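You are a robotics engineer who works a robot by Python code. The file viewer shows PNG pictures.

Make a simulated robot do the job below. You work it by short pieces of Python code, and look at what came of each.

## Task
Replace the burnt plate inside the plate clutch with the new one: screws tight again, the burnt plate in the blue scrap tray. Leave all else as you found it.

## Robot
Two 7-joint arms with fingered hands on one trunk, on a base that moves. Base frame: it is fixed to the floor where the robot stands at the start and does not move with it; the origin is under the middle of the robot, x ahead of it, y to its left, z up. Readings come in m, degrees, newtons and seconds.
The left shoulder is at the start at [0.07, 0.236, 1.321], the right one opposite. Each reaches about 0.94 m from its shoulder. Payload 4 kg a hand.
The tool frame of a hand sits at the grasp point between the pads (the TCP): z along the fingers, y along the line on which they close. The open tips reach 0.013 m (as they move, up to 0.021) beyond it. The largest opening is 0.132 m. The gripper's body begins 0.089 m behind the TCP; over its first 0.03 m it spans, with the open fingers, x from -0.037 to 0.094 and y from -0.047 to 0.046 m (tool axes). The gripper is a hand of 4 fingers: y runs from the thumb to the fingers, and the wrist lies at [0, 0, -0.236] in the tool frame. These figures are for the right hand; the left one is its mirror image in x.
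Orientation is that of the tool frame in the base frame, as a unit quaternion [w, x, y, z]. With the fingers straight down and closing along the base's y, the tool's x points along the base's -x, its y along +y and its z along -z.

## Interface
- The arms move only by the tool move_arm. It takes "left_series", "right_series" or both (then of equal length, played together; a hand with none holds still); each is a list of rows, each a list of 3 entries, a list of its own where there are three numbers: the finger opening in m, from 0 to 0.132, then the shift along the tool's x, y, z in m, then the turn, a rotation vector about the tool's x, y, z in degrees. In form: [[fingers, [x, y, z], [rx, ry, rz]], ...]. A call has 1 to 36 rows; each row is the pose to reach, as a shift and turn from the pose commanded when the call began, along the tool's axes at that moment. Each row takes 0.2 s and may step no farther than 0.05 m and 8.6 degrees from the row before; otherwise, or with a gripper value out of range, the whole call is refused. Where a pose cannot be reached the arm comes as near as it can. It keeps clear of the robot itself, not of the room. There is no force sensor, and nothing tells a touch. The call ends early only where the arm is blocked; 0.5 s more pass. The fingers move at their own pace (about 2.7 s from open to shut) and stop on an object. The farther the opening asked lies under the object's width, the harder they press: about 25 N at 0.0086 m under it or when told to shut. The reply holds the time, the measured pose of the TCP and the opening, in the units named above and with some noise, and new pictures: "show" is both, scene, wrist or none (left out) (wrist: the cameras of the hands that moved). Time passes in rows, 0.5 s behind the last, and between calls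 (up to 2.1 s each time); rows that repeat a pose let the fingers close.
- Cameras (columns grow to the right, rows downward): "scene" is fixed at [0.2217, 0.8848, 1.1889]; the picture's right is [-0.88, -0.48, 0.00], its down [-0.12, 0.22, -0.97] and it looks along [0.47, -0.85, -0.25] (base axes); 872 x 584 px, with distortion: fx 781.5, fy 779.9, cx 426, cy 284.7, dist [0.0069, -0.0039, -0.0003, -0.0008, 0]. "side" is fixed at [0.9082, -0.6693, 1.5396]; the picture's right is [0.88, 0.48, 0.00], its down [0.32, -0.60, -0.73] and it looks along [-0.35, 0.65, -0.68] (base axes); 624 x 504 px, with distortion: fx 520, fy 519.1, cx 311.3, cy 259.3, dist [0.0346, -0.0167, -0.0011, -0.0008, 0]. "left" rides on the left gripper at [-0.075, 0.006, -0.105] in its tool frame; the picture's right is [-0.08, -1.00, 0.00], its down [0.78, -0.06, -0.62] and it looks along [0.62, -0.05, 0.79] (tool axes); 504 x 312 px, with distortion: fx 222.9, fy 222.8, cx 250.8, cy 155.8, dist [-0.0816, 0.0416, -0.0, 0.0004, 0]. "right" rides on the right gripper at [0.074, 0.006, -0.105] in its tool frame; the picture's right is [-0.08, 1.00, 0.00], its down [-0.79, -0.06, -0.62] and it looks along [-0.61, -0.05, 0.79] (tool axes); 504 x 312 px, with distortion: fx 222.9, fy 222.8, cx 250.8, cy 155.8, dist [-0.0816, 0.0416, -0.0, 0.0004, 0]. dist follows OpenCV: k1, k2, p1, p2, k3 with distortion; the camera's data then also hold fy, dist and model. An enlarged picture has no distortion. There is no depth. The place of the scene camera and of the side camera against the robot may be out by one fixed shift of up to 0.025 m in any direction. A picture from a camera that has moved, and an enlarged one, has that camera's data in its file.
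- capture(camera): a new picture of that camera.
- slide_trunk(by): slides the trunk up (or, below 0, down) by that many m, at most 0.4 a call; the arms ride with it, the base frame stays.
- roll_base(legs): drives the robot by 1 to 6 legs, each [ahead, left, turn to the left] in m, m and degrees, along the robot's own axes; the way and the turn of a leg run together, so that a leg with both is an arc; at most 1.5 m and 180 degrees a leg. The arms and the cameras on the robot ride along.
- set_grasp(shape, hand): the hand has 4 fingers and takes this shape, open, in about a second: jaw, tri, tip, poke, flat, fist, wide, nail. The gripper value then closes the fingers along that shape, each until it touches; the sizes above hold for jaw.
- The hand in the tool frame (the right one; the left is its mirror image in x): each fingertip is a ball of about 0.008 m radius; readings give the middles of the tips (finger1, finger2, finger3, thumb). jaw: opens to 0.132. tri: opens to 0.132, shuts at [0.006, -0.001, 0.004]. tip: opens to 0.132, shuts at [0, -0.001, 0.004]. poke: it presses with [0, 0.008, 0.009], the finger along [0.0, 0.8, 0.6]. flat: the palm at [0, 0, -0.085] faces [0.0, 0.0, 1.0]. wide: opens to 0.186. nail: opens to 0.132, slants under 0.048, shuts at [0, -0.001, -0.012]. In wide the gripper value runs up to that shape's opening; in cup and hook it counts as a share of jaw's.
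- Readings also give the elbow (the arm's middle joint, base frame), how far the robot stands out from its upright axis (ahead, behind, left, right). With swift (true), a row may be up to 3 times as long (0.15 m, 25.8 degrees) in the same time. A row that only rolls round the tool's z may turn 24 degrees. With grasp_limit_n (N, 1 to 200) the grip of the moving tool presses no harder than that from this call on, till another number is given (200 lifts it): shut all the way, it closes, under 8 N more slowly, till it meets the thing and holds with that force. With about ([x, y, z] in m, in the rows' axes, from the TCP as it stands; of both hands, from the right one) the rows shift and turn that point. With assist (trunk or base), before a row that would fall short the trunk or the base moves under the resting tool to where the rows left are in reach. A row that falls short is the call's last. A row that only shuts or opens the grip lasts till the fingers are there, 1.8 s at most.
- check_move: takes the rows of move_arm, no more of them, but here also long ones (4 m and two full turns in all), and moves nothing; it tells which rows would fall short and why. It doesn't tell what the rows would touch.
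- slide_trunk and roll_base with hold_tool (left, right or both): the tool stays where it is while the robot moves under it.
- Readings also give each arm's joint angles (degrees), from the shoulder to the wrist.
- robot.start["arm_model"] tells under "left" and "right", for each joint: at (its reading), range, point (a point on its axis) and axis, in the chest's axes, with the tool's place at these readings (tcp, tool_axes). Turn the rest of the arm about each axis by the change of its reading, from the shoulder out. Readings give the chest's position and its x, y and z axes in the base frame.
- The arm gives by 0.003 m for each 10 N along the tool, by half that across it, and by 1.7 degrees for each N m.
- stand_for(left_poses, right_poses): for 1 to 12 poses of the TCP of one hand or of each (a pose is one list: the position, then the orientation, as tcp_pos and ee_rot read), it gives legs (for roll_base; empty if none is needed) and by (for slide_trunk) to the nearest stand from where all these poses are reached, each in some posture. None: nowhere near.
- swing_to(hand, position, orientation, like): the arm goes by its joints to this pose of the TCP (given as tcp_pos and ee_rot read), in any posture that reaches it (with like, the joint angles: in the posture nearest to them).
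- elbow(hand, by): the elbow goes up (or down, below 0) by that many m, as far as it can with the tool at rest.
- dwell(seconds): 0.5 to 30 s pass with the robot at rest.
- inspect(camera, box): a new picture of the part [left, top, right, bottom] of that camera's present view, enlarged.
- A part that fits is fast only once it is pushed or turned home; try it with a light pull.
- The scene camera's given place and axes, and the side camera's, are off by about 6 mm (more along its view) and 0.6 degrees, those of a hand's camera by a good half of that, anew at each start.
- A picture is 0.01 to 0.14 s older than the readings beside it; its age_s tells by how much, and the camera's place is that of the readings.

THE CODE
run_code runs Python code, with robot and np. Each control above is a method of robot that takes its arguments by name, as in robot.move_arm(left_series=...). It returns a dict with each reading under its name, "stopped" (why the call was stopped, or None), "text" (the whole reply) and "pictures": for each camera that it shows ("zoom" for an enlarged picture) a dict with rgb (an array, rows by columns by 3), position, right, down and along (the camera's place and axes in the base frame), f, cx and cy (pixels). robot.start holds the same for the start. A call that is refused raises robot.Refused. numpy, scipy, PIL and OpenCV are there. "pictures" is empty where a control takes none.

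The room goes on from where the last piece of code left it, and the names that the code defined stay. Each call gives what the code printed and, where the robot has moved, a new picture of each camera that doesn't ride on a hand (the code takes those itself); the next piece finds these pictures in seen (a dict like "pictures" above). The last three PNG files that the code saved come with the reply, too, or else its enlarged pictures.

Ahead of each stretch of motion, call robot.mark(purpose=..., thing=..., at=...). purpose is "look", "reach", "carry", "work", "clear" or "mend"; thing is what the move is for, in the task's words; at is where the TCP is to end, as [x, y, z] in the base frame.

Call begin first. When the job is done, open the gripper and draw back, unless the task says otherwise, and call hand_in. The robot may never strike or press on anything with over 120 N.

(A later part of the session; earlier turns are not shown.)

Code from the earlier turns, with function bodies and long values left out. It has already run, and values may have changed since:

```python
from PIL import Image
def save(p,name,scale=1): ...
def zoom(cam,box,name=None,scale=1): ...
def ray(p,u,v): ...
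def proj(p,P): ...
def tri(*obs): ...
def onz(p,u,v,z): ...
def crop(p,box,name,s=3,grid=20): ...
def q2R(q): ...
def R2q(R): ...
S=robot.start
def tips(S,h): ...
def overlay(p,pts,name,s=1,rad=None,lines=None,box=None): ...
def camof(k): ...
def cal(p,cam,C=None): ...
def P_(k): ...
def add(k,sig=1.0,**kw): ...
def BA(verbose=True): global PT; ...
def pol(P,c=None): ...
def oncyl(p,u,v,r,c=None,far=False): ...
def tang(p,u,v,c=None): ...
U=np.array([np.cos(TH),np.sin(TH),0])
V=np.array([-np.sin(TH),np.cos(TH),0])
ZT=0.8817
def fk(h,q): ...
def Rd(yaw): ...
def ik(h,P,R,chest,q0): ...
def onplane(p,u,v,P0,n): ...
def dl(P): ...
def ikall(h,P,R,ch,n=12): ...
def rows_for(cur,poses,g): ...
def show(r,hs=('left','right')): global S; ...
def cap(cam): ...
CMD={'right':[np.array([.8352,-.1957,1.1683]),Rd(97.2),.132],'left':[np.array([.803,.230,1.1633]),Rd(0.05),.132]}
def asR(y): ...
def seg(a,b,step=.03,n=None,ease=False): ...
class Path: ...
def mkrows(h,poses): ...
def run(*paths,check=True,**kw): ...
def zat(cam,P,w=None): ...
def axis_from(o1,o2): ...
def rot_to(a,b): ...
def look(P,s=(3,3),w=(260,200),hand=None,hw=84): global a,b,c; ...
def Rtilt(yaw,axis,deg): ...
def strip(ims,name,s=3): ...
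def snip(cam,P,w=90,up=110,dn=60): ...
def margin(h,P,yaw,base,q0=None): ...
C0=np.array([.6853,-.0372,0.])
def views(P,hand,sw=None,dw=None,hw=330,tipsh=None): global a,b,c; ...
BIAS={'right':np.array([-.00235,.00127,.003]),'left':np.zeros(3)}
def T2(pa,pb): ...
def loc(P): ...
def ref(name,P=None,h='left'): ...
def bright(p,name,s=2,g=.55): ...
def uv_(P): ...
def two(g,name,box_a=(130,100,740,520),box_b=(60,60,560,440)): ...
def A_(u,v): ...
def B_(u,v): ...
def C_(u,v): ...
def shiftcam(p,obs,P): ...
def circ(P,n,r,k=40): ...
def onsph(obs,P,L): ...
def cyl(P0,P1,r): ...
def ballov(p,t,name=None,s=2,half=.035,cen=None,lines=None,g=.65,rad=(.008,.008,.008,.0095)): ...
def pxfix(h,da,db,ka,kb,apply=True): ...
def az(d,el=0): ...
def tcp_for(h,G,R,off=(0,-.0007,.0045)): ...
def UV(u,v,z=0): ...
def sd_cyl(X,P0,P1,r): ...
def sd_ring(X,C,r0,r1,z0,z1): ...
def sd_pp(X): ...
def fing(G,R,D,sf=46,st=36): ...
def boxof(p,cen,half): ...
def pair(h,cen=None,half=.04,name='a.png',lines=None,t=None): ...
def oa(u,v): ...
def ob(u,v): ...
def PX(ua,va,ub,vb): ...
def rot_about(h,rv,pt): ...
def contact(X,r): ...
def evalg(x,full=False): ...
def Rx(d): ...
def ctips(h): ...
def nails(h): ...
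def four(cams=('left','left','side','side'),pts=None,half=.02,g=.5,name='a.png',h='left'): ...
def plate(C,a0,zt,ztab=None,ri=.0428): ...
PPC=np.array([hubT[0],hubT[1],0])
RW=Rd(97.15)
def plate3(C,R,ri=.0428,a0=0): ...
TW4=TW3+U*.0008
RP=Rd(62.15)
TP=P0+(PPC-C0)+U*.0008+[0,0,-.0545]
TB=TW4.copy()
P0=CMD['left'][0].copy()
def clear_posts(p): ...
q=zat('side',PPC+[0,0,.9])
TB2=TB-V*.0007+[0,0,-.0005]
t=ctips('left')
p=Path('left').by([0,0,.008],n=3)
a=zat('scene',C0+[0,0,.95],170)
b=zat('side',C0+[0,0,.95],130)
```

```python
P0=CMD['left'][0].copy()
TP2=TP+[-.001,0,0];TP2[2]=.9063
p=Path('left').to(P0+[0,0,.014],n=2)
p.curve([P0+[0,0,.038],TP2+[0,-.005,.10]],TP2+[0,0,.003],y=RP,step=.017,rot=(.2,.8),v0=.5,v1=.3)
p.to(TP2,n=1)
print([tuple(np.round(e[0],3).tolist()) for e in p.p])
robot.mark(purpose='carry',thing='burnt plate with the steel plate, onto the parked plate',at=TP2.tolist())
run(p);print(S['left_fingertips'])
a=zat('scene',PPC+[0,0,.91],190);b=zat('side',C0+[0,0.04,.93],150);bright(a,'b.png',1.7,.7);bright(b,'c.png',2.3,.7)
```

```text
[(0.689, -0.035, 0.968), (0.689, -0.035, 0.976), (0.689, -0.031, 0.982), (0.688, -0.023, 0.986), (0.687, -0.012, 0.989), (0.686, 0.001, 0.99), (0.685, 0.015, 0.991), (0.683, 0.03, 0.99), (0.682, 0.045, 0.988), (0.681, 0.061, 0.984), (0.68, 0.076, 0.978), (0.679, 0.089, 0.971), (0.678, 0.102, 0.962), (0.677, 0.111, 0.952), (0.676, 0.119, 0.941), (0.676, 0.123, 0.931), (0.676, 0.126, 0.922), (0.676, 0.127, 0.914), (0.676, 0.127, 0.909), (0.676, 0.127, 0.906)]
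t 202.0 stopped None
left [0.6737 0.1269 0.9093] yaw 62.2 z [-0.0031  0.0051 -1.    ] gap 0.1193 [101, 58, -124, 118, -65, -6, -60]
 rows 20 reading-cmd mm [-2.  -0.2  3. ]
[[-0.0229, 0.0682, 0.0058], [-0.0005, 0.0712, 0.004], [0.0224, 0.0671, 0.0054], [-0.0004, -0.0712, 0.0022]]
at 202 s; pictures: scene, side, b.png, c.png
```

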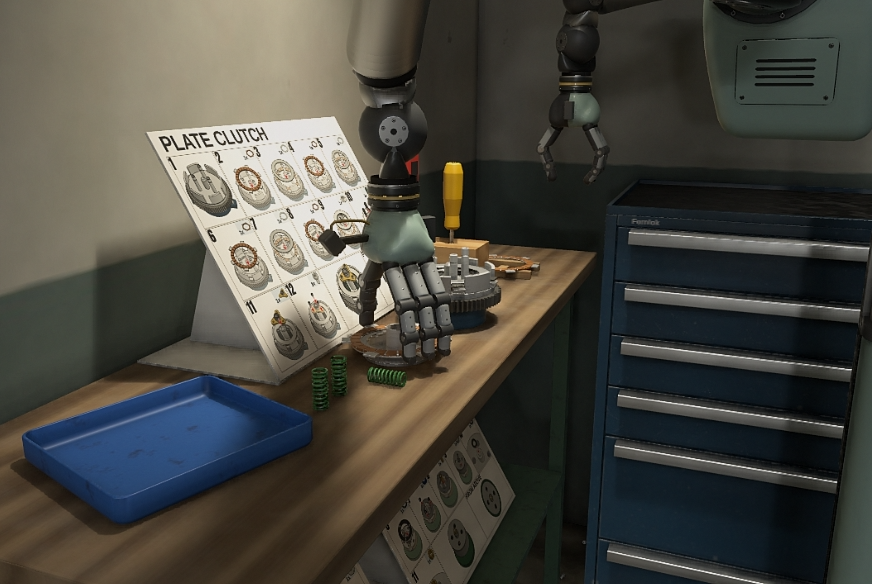

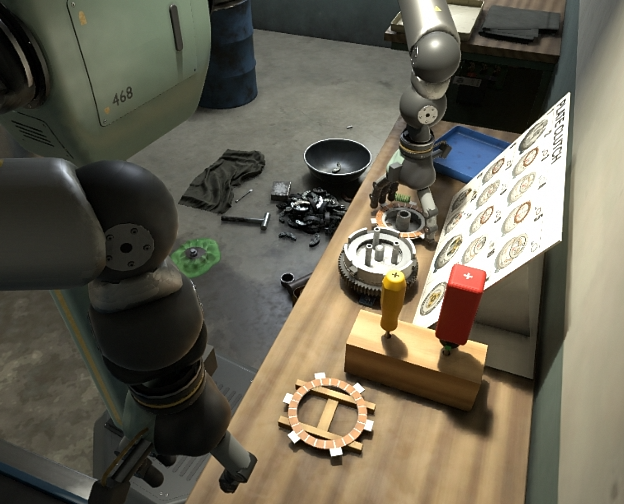

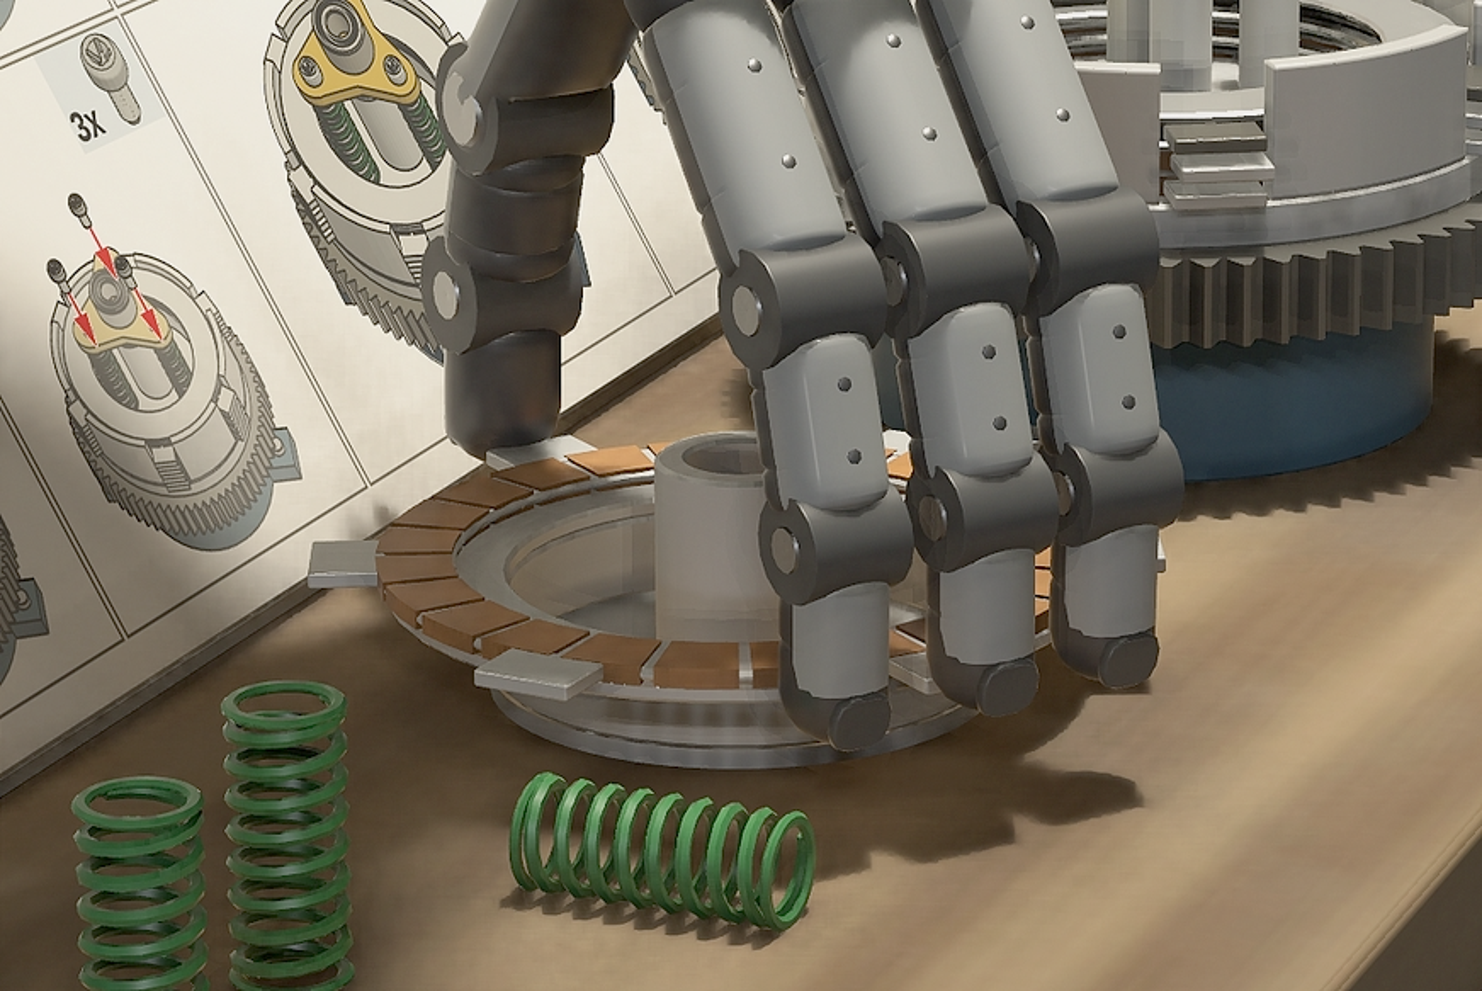

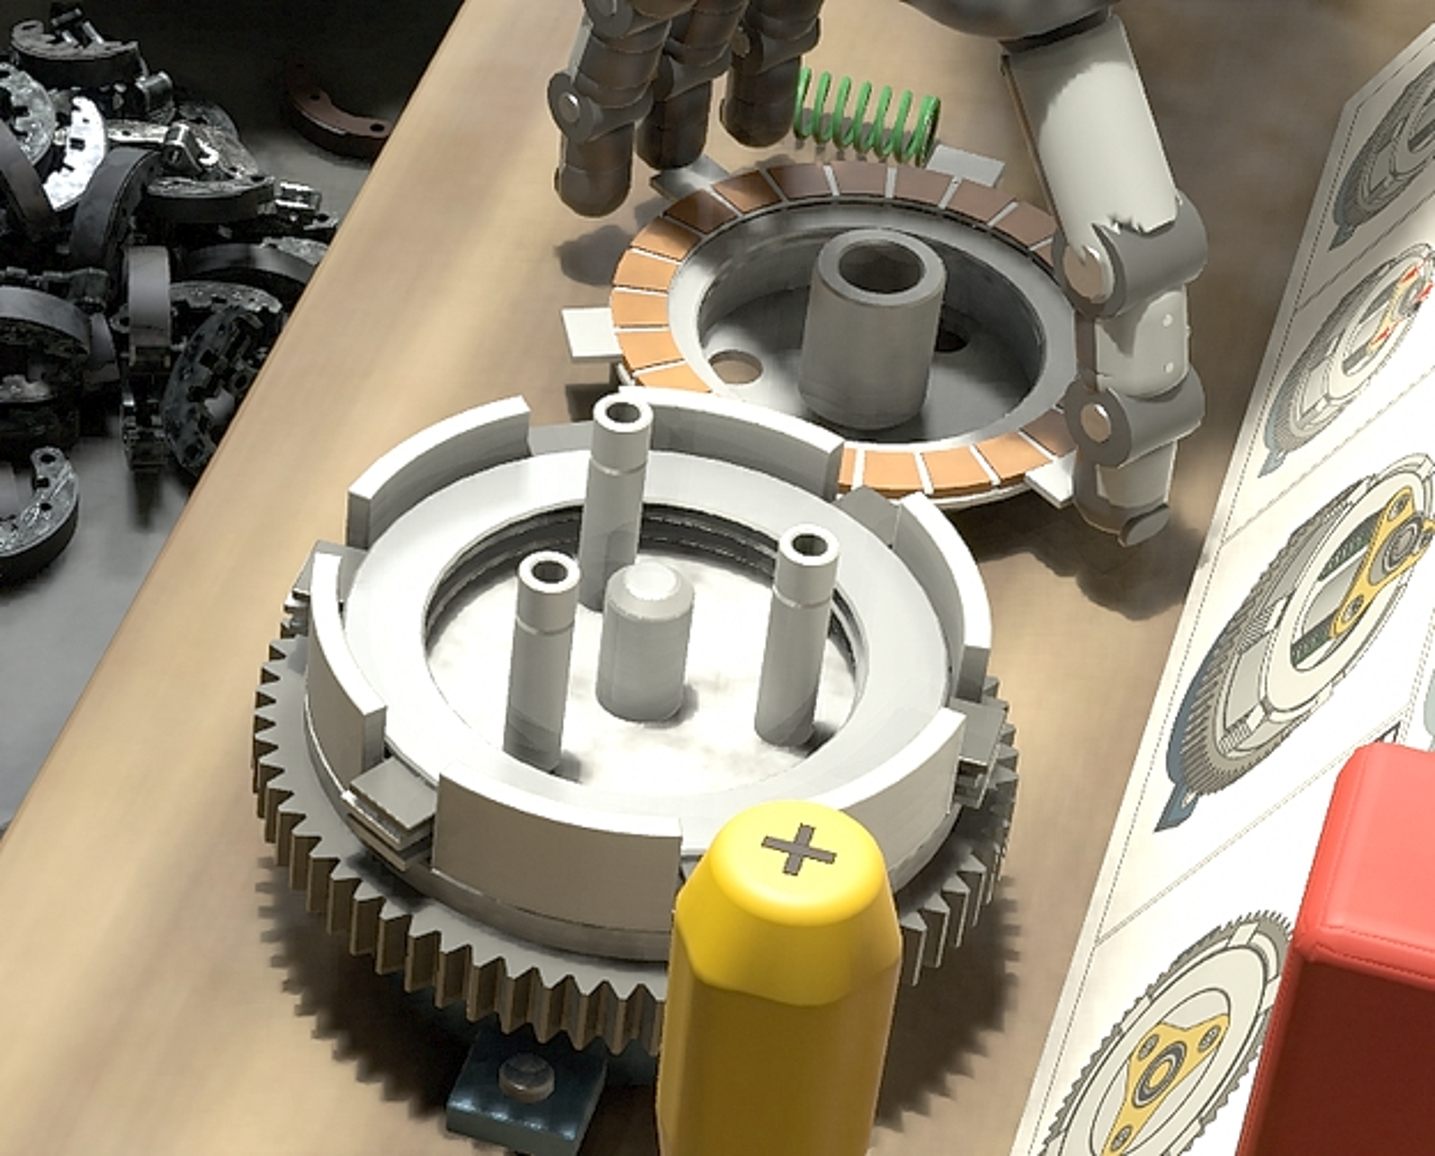

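```python
P0=CMD['left'][0].copy()
robot.mark(purpose='mend',thing='steel plate on the burnt plate',at=(C0-U*.0475+[0,0,.943]).tolist())
p=Path('left').grip(0.133,1).to(P0+[0,0,.016],n=1)
p.curve([P0+[0,0,.10]],np.array([.645,.03,1.005]),y=RW,g=.12,step=.03,rot=(.2,1),v0=.6,v1=.5)
print(clear_posts(p));run(p)
r=robot.set_grasp(shape='nail',hand='left');CMD['left'][2]=0.132
P=C0+[0,0,.947]
b=zat('side',P);a=zat('scene',P)
L=plate(C0,7.15,.9449)[2:]+[circ(C0+[0,0,.9461],[0,0,1],r_,80) for r_ in(.040,.055)]+[circ(C0+[0,0,.961],[0,0,1],.0045),circ(C0+[0,0,.957],[0,0,1],.0075)]
overlay(b,[],'b.png',2.4,lines=L);overlay(a,[],'a.png',1.7,lines=L)
```

```text
0.04204307976380867
t 204.7 stopped None
left [0.6413 0.0296 1.0062] yaw 96.8 z [-0.0005  0.0085 -1.    ] gap 0.1176 [112, 46, -117, 133, -72, 4, 0]
 rows 9 reading-cmd mm [-3.7 -0.4  1.2]
at 206 s; pictures: scene, side, b.png, a.png
```

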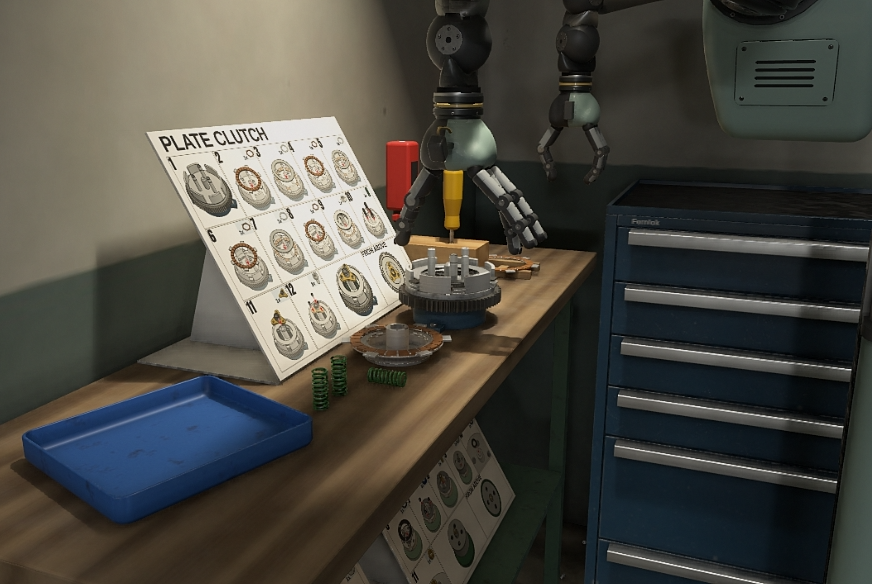

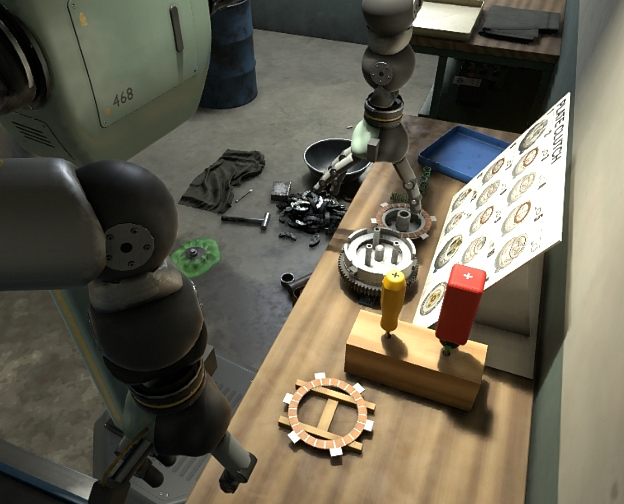

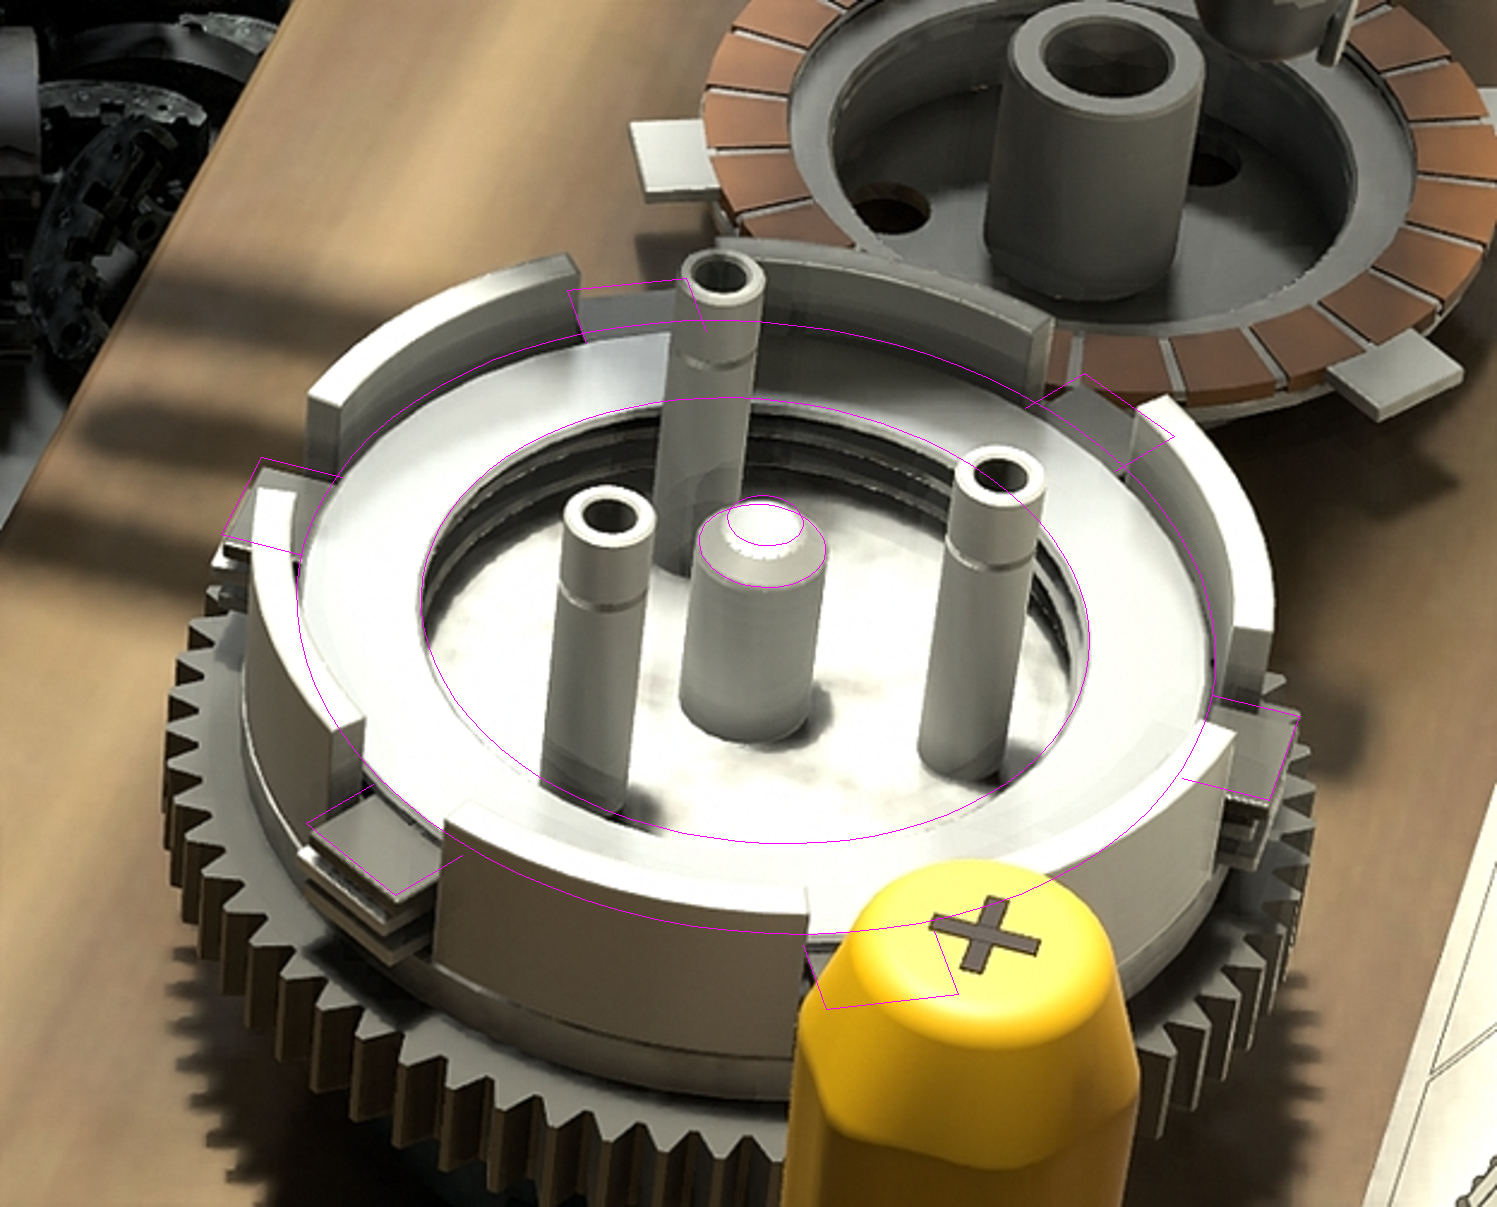

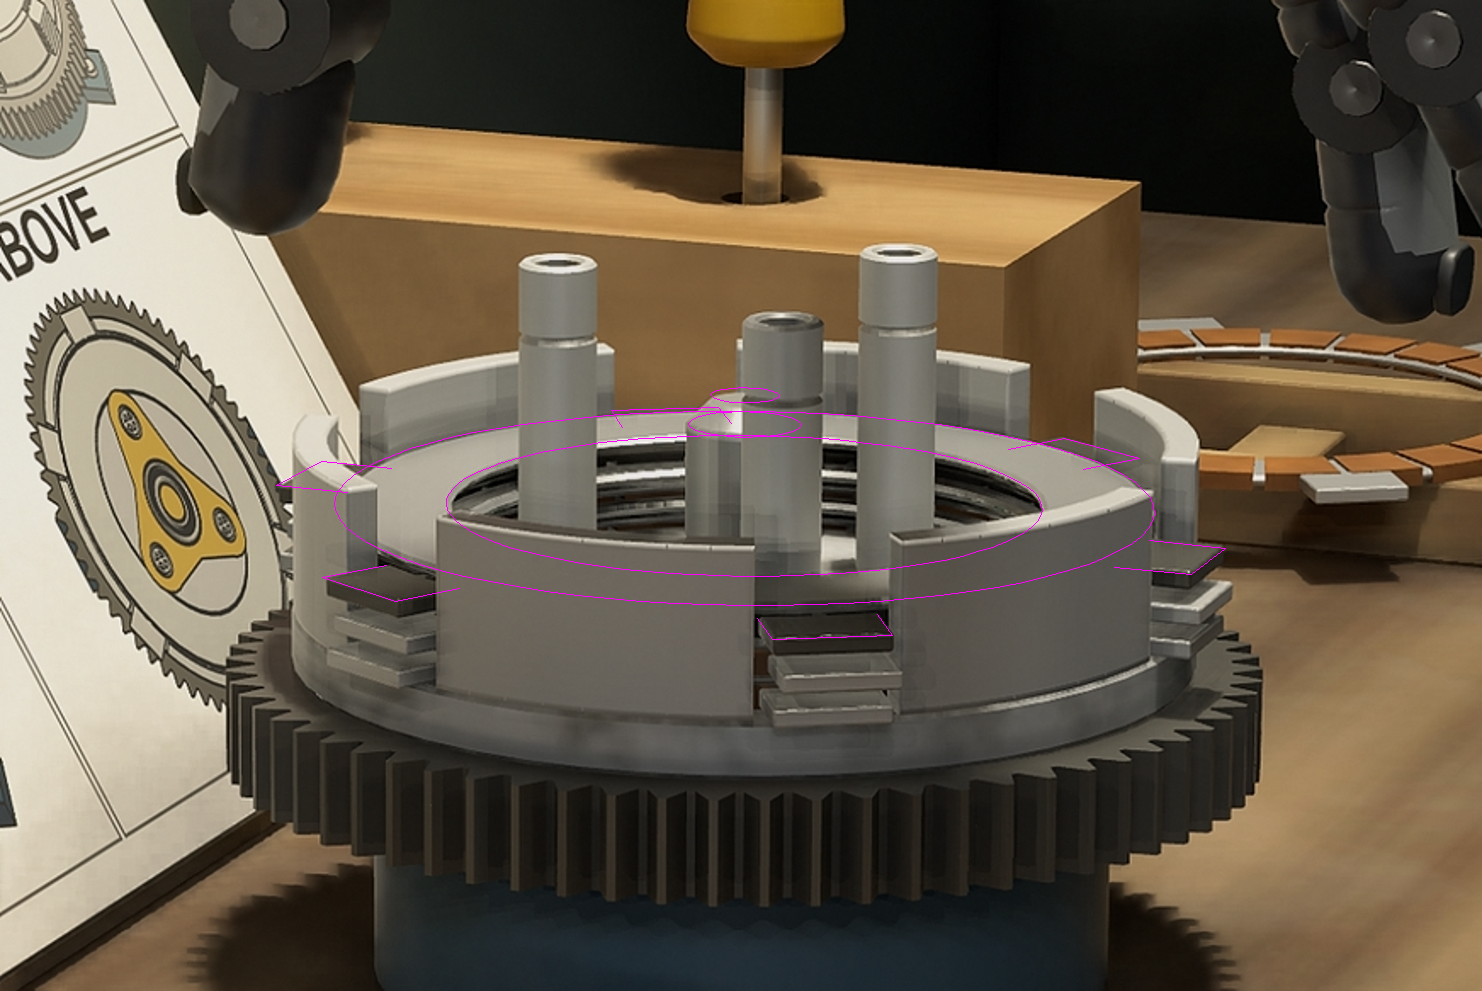

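```python
TH=np.array([0,0,.0022]);BIAS['left']=np.array([-.0024,-.0018,.0020])
RS=Rd(97.15)@Rx(2)
GS=C0-U*.0493+[0,0,.9435]
TS=tcp_for('left',GS,RS,off=(0,-.0012,-.0005))
P0=CMD['left'][0].copy()
p=Path('left').to(TS+[0,0,.058],y=RS,g=.016,n=9)
for i,e in enumerate(p.p): p.p[i]=type(e)([e[0],e[1],.016])
p.to(TS+[0,0,.012],n=4)
run(p,grasp_limit_n=200);print(S['left_fingertips'],(nails('left')-C0)@np.c_[-U,V,[0,0,1]]*1000)
pair('left',cen=GS+[0,0,.016]+U*.008,half=.045)
c=zat('left',GS,170);ballov(c,ctips('left'),'c.png',half=.045,cen=GS+[0,0,.008])
```

```text
t 208.7 stopped None
left [ 0.6342 -0.0411  0.9534] yaw 97.0 z [ 0.0335  0.0077 -0.9994] gap 0.017 [104, 32, -117, 130, -68, -5, 11]
 rows 13 reading-cmd mm [-3.4  0.6  0.4]
[[-0.0227, 0.1, -0.0099], [0.0004, 0.0155, -0.0117], [0.0218, 0.101, -0.0123], [-0.0002, -0.0185, -0.0119]] [[ 60.7349  -0.4    956.3014]
 [ 37.9336   0.2    953.7956]]
at 209 s; pictures: scene, side, a.png, c.png
```

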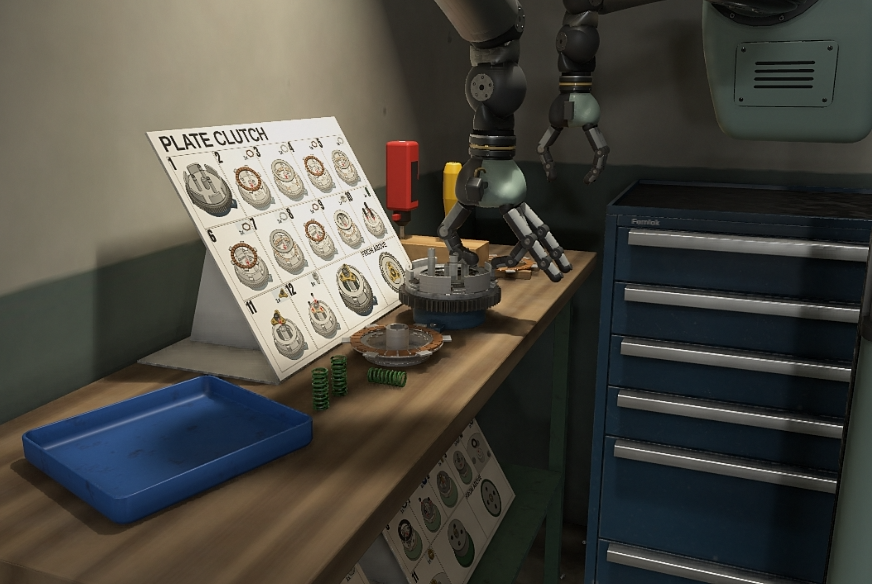

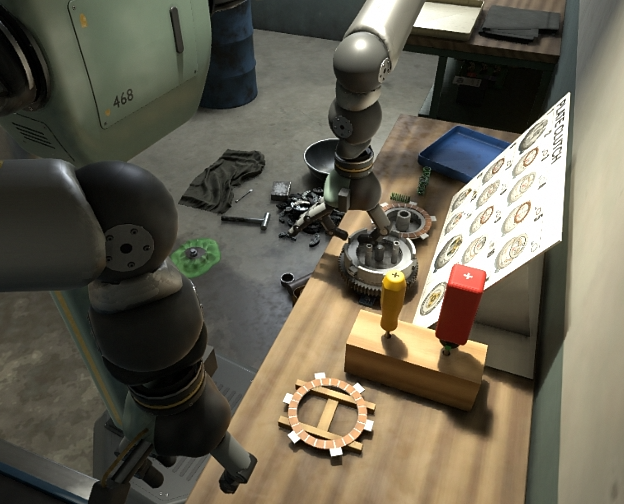

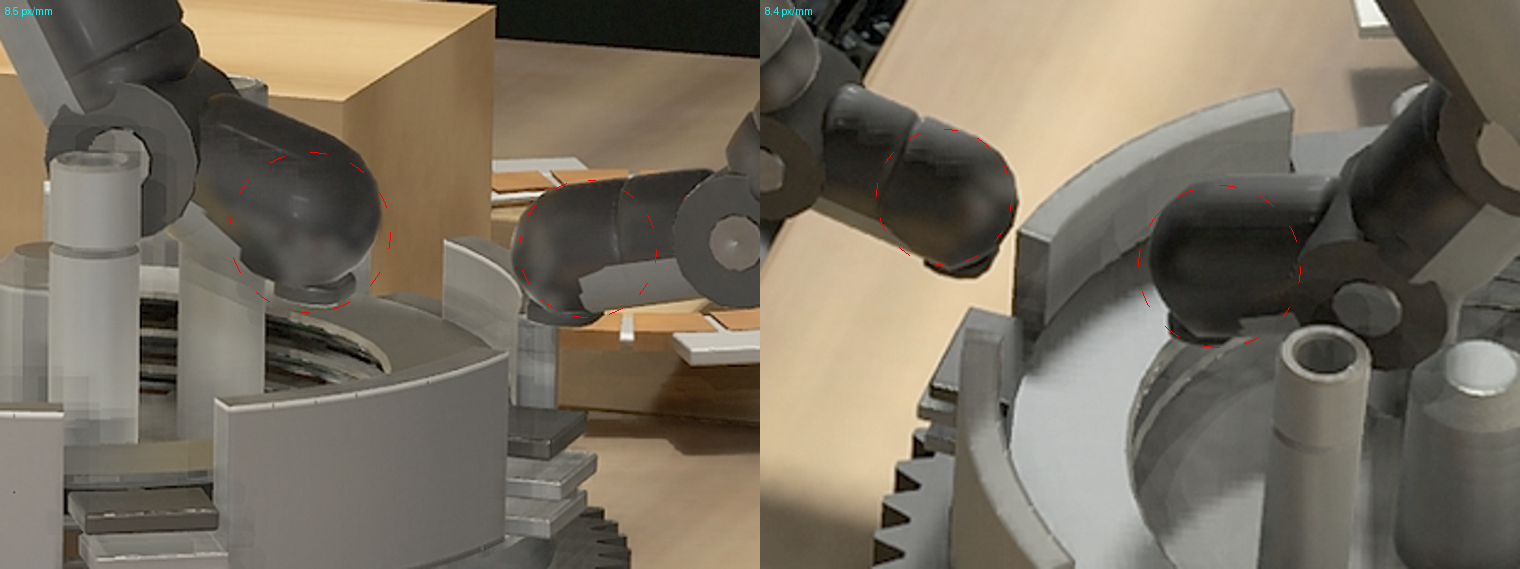

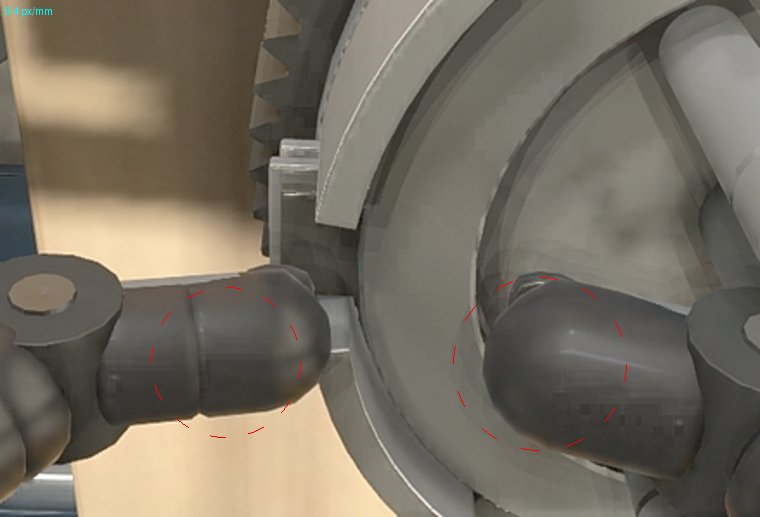

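```python
tb=PX(303,210,1226,263);print((tb-ctips('left')[3])@np.c_[-U,V,[0,0,1]]*1000)
TH=np.array([0,0,.0])
P0=CMD['left'][0].copy()
p=Path('left').to(P0+[0,0,-.006]-U*.0004+V*.0004,g=.012,n=2).to(P0+[0,0,-.0122]-U*.0004+V*.0004,n=2)
run(p);print(S['left_fingertips'],(nails('left')-C0)@np.c_[-U,V,[0,0,1]]*1000)
def look3(h='left',cen=None,half=.03):
    global c
    cen=nails(h).mean(0)+[0,0,.004] if cen is None else cen
    pair(h,cen=cen,half=half)
    c=zat(h,cen,110*half/.03);im=ballov(c,ctips(h),half=half,cen=cen,g=.55)
    o=Image.open('a.png');n=Image.new('RGB',(1520,o.height+im.height));n.paste(o,(0,0));n.paste(im,(0,o.height));n.save('a.png')
look3()
```

```text
[ 0.6547 -0.0425  0.9676] err 0.15
[-1.2967 -1.6258  2.2704]
t 210.0 stopped None
left [ 0.635  -0.0423  0.9426] yaw 96.8 z [ 0.0363  0.0078 -0.9993] gap 0.0118 [102, 32, -118, 129, -68, -7, 11]
 rows 4 reading-cmd mm [-2.2 -1.   1.8]
[[-0.0231, 0.0981, -0.0087], [-0.0001, 0.0143, -0.0115], [0.023, 0.1011, -0.0096], [0.0006, -0.0149, -0.0126]] [[ 59.9287   0.5    943.9434]
 [ 42.0326  -0.2    944.3682]]
at 210 s; pictures: scene, side, a.png
```

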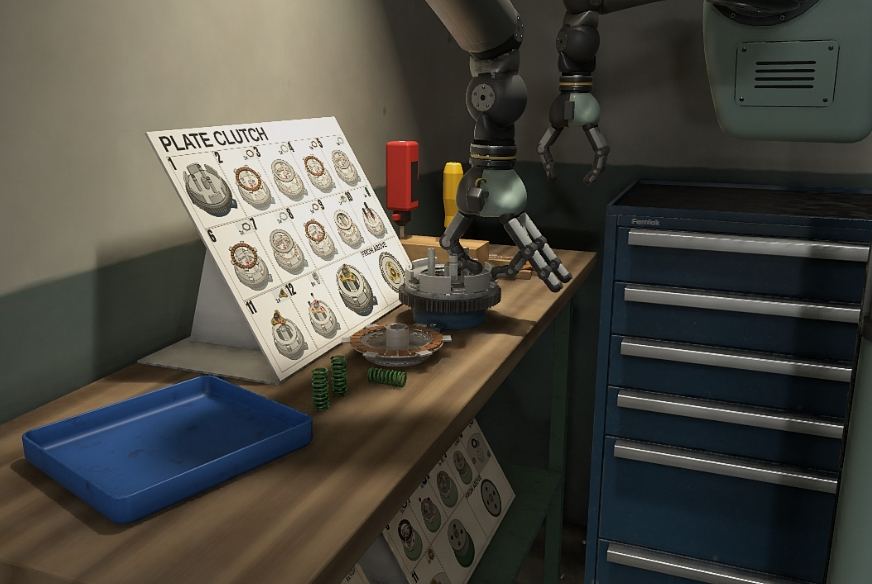

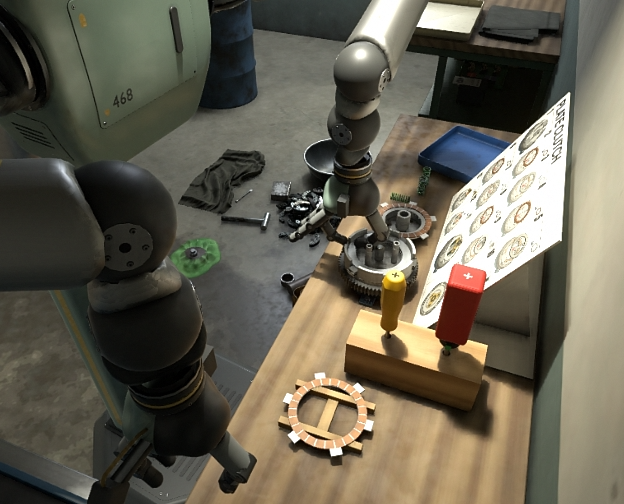

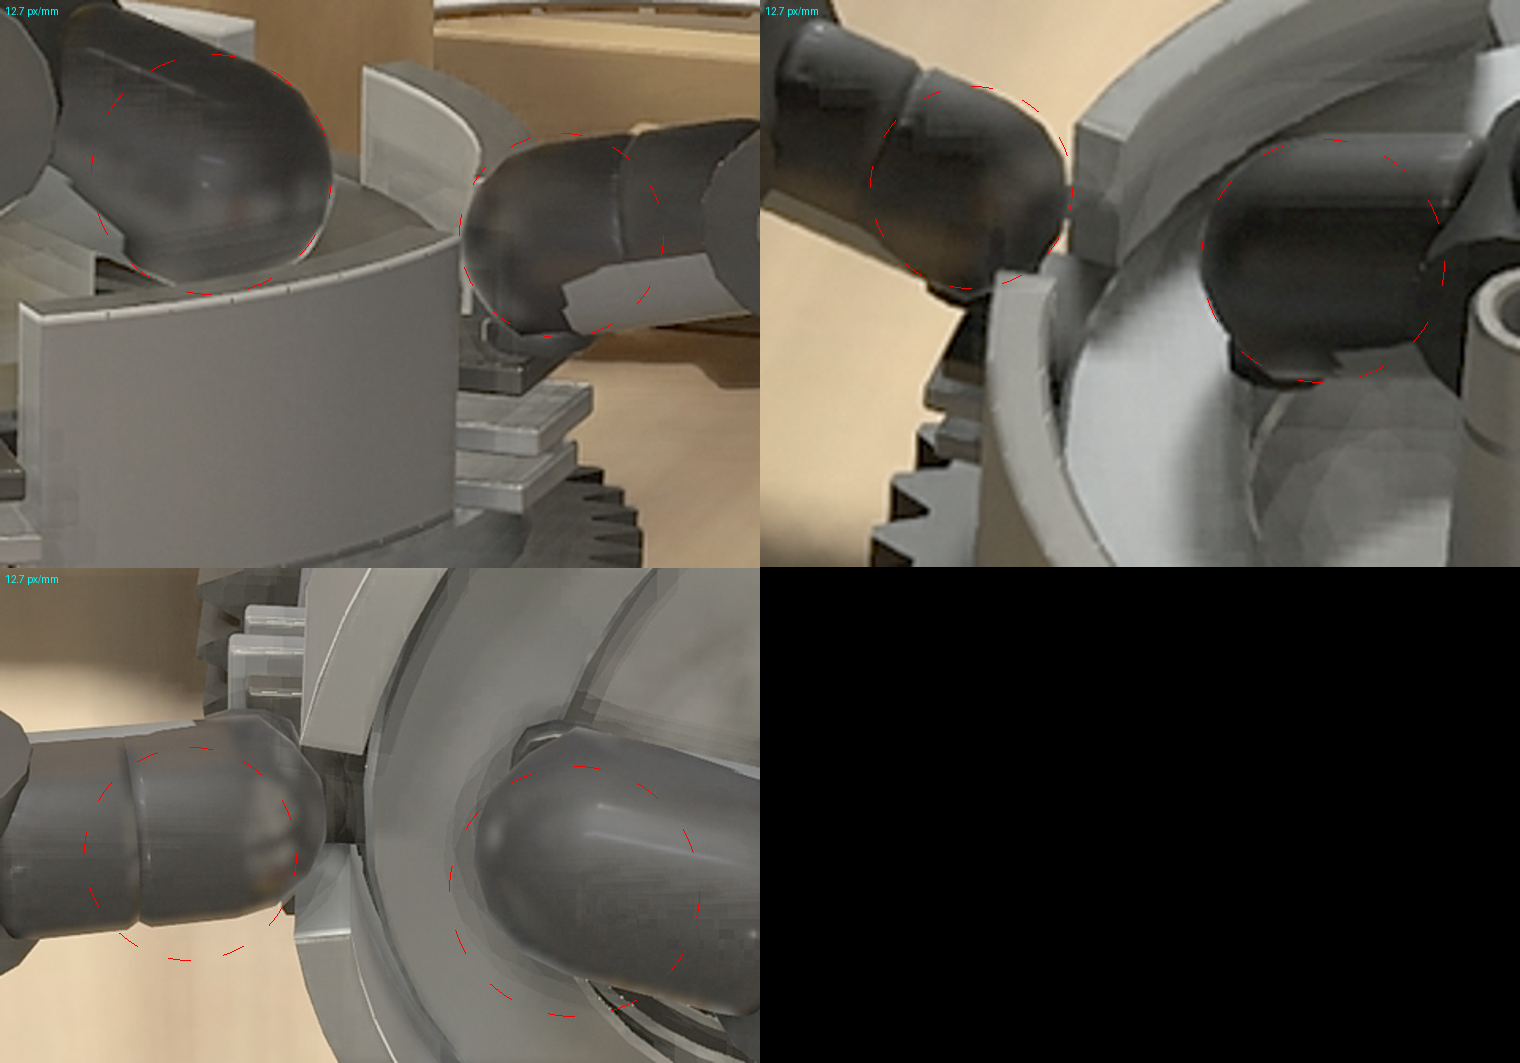

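```python
cen=C0-U*.02+[0,0,.958]
pair('left',cen=cen,half=.03)
c=zat('left',cen,130);ballov(c,ctips('left'),'c.png',half=.04,cen=cen,g=.55)
```

```text
at 210 s; pictures: a.png, c.png
```

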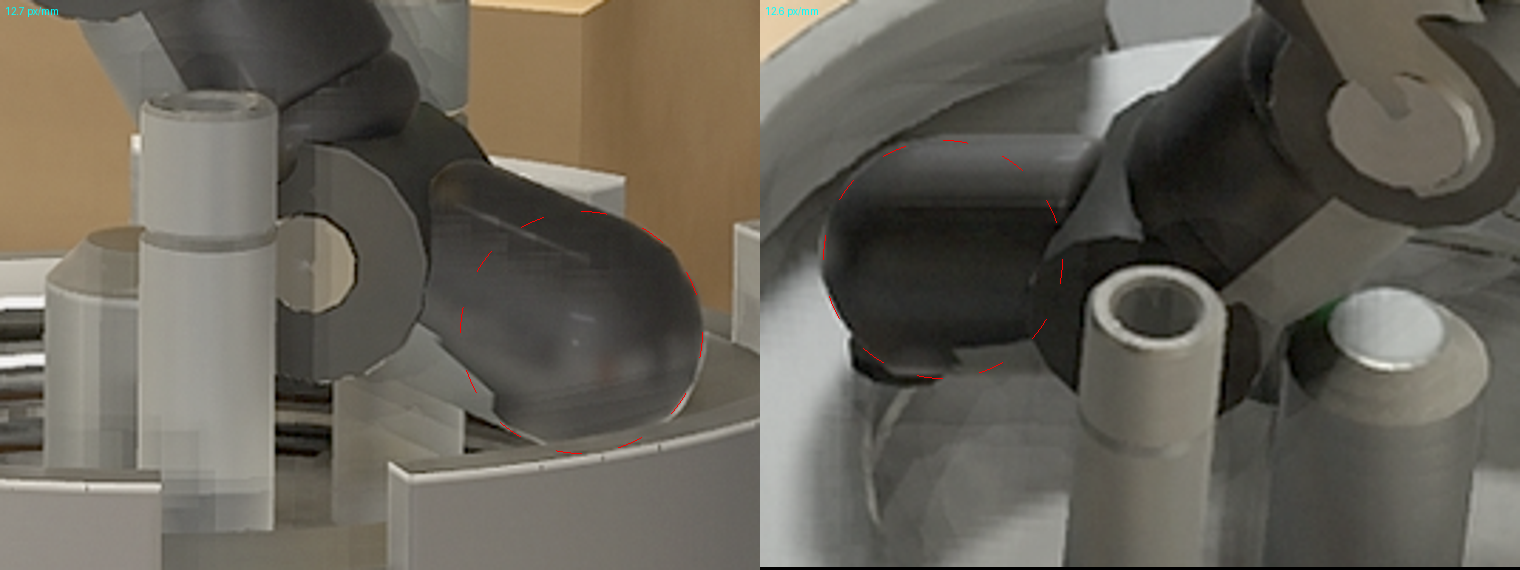

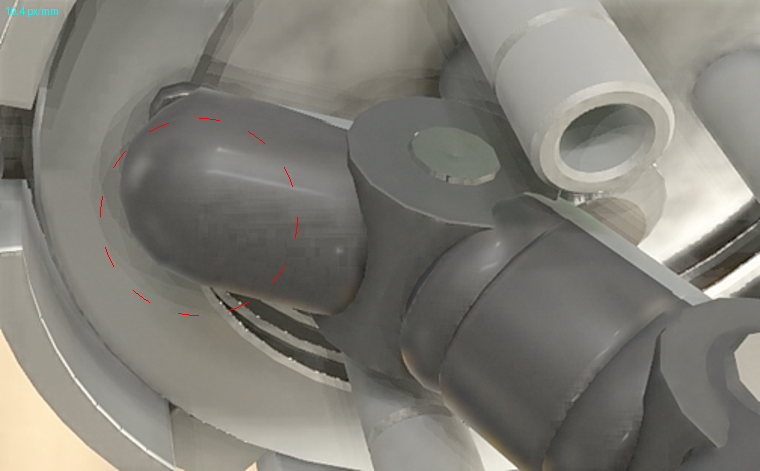

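```python
def rz(X): return (np.atleast_2d(X)-C0)@np.c_[-U,V,[0,0,1]]*1000
def at(r,z,v=0): return C0-U*r/1000+V*v/1000+[0,0,z/1000]
RS2=Rd(97.15)@Rx(12)
thumb_t=np.array([0,-.0213,-.0122])
T_=at(34.4,958.0,.3)-RS2@thumb_t-BIAS['left']
print(rz(T_+BIAS['left']+RS2@np.array([0,.0195,-.0115])))
P0=CMD['left'][0].copy()
p=Path('left').to(P0+[0,0,.004],n=1).to(T_+[0,0,.002],y=RS2,g=.024,n=3).to(T_,n=1)
run(p);print(S['left_fingertips'],rz(ctips('left')[[1,3]]))
look3(cen=at(48,951),half=.035)
```

```text
[[ 74.1629   0.3    948.8325]]
t 211.5 stopped None
left [ 0.632  -0.0421  0.941 ] yaw 96.8 z [ 0.2084  0.0251 -0.9777] gap 0.0225 [102, 28, -120, 136, -69, -20, 21]
 rows 5 reading-cmd mm [-3.4 -0.4  1.4]
[[-0.0226, 0.1023, -0.0116], [-0.0007, 0.0201, -0.0107], [0.023, 0.1011, -0.0096], [0.0, -0.0231, -0.0127]] [[ 74.5834   1.     947.9252]
 [ 32.7433   0.3    958.8633]]
at 211 s; pictures: scene, side, a.png
```

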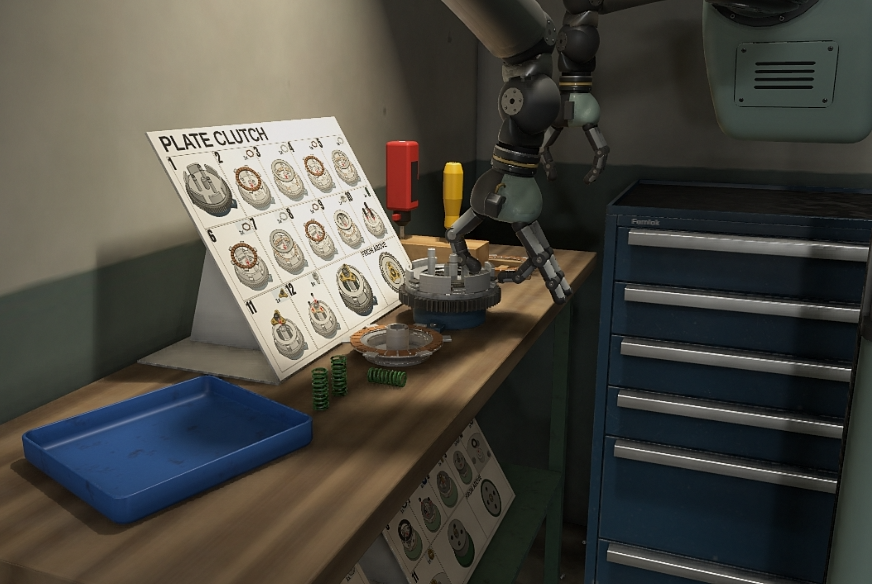

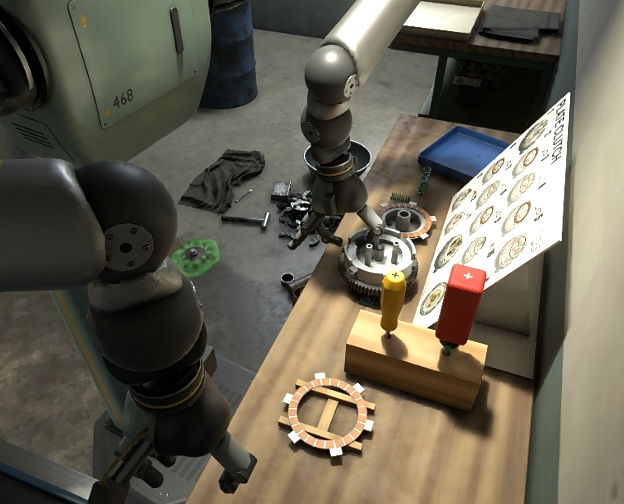

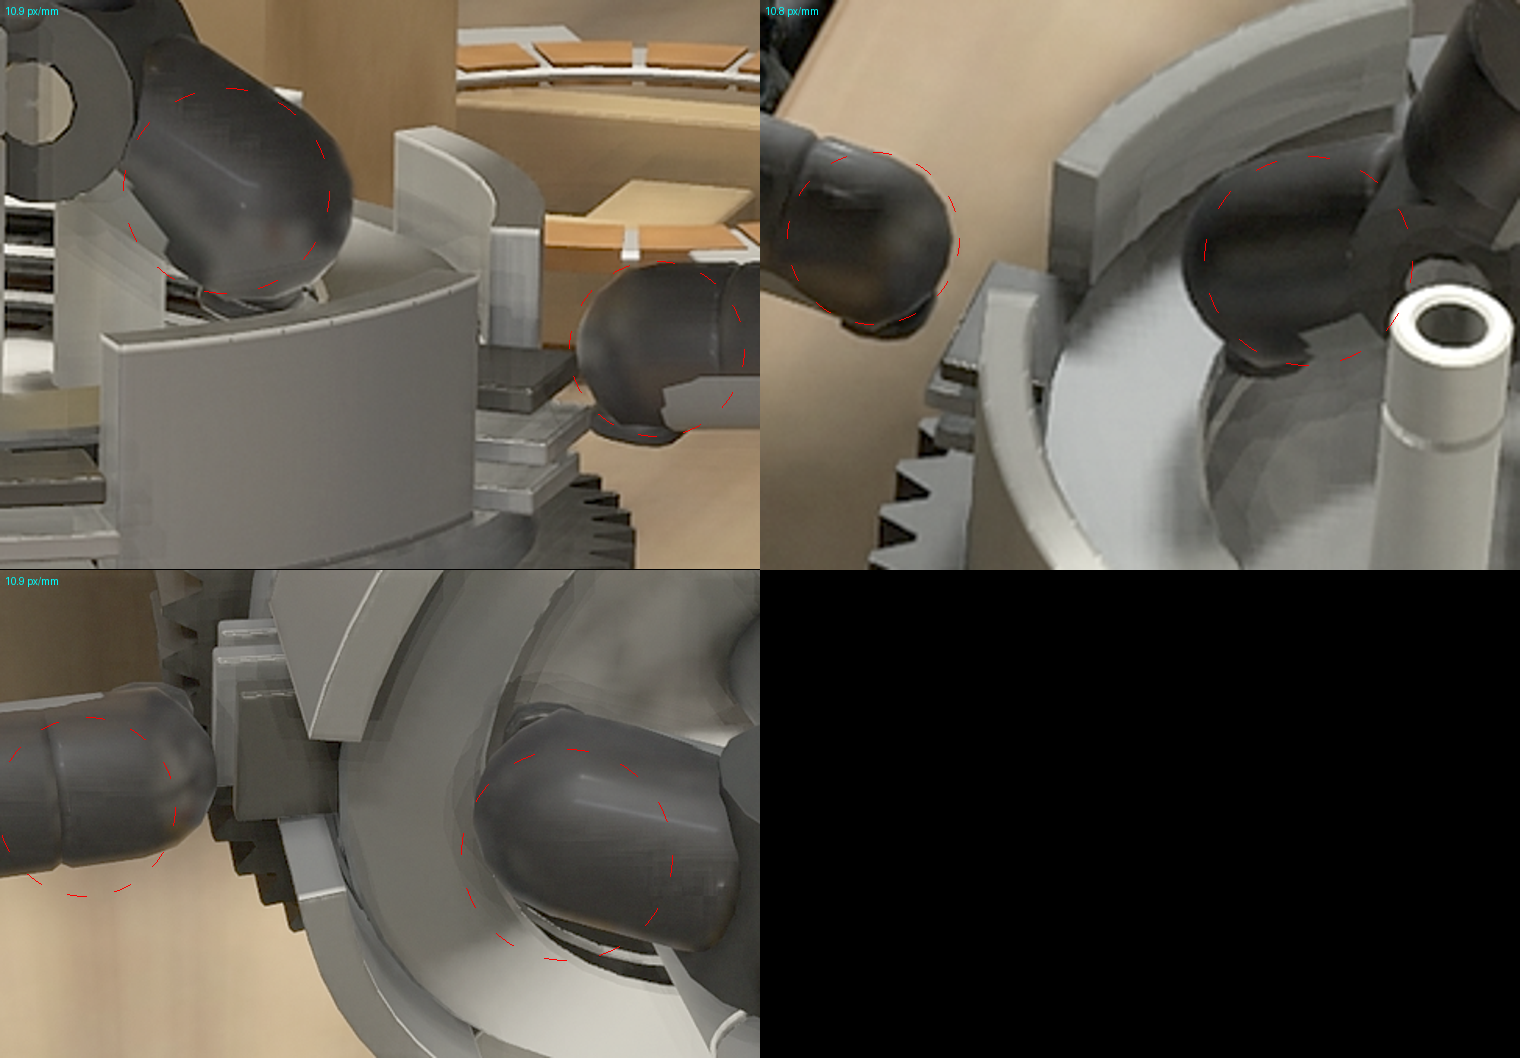

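```python
P0=CMD['left'][0].copy()
p=Path('left').to(P0+U*.0009+[0,0,-.001],n=1).to(P0+U*.0009+[0,0,-.0050],n=2)
run(p)
look3(cen=at(42,949),half=.025);Image.open('a.png').save('b.png')
p=Path('left').by(-U*.0048,n=3)
run(p);print(S['left_fingertips'],rz(ctips('left')[[1,3]]))
look3(cen=at(42,949),half=.025)
```

```text
t 212.4 stopped None
left [ 0.6342 -0.0423  0.9367] yaw 96.9 z [ 0.2098  0.0268 -0.9774] gap 0.0225 [102, 28, -120, 135, -69, -21, 20]
 rows 3 reading-cmd mm [-2.1 -0.8  2.1]
t 213.4 stopped None
left [ 0.629  -0.0424  0.9369] yaw 96.9 z [ 0.2098  0.0268 -0.9774] gap 0.0243 [102, 28, -120, 136, -69, -22, 21]
 rows 3 reading-cmd mm [-2.5 -0.3  2.3]
[[-0.0226, 0.1023, -0.0116], [-0.0007, 0.0201, -0.0107], [0.023, 0.1011, -0.0096], [0.0, -0.0237, -0.0118]] [[ 78.4834   1.     942.9252]
 [ 35.8693   0.3    953.1077]]
at 213 s; pictures: scene, side, b.png, a.png
```

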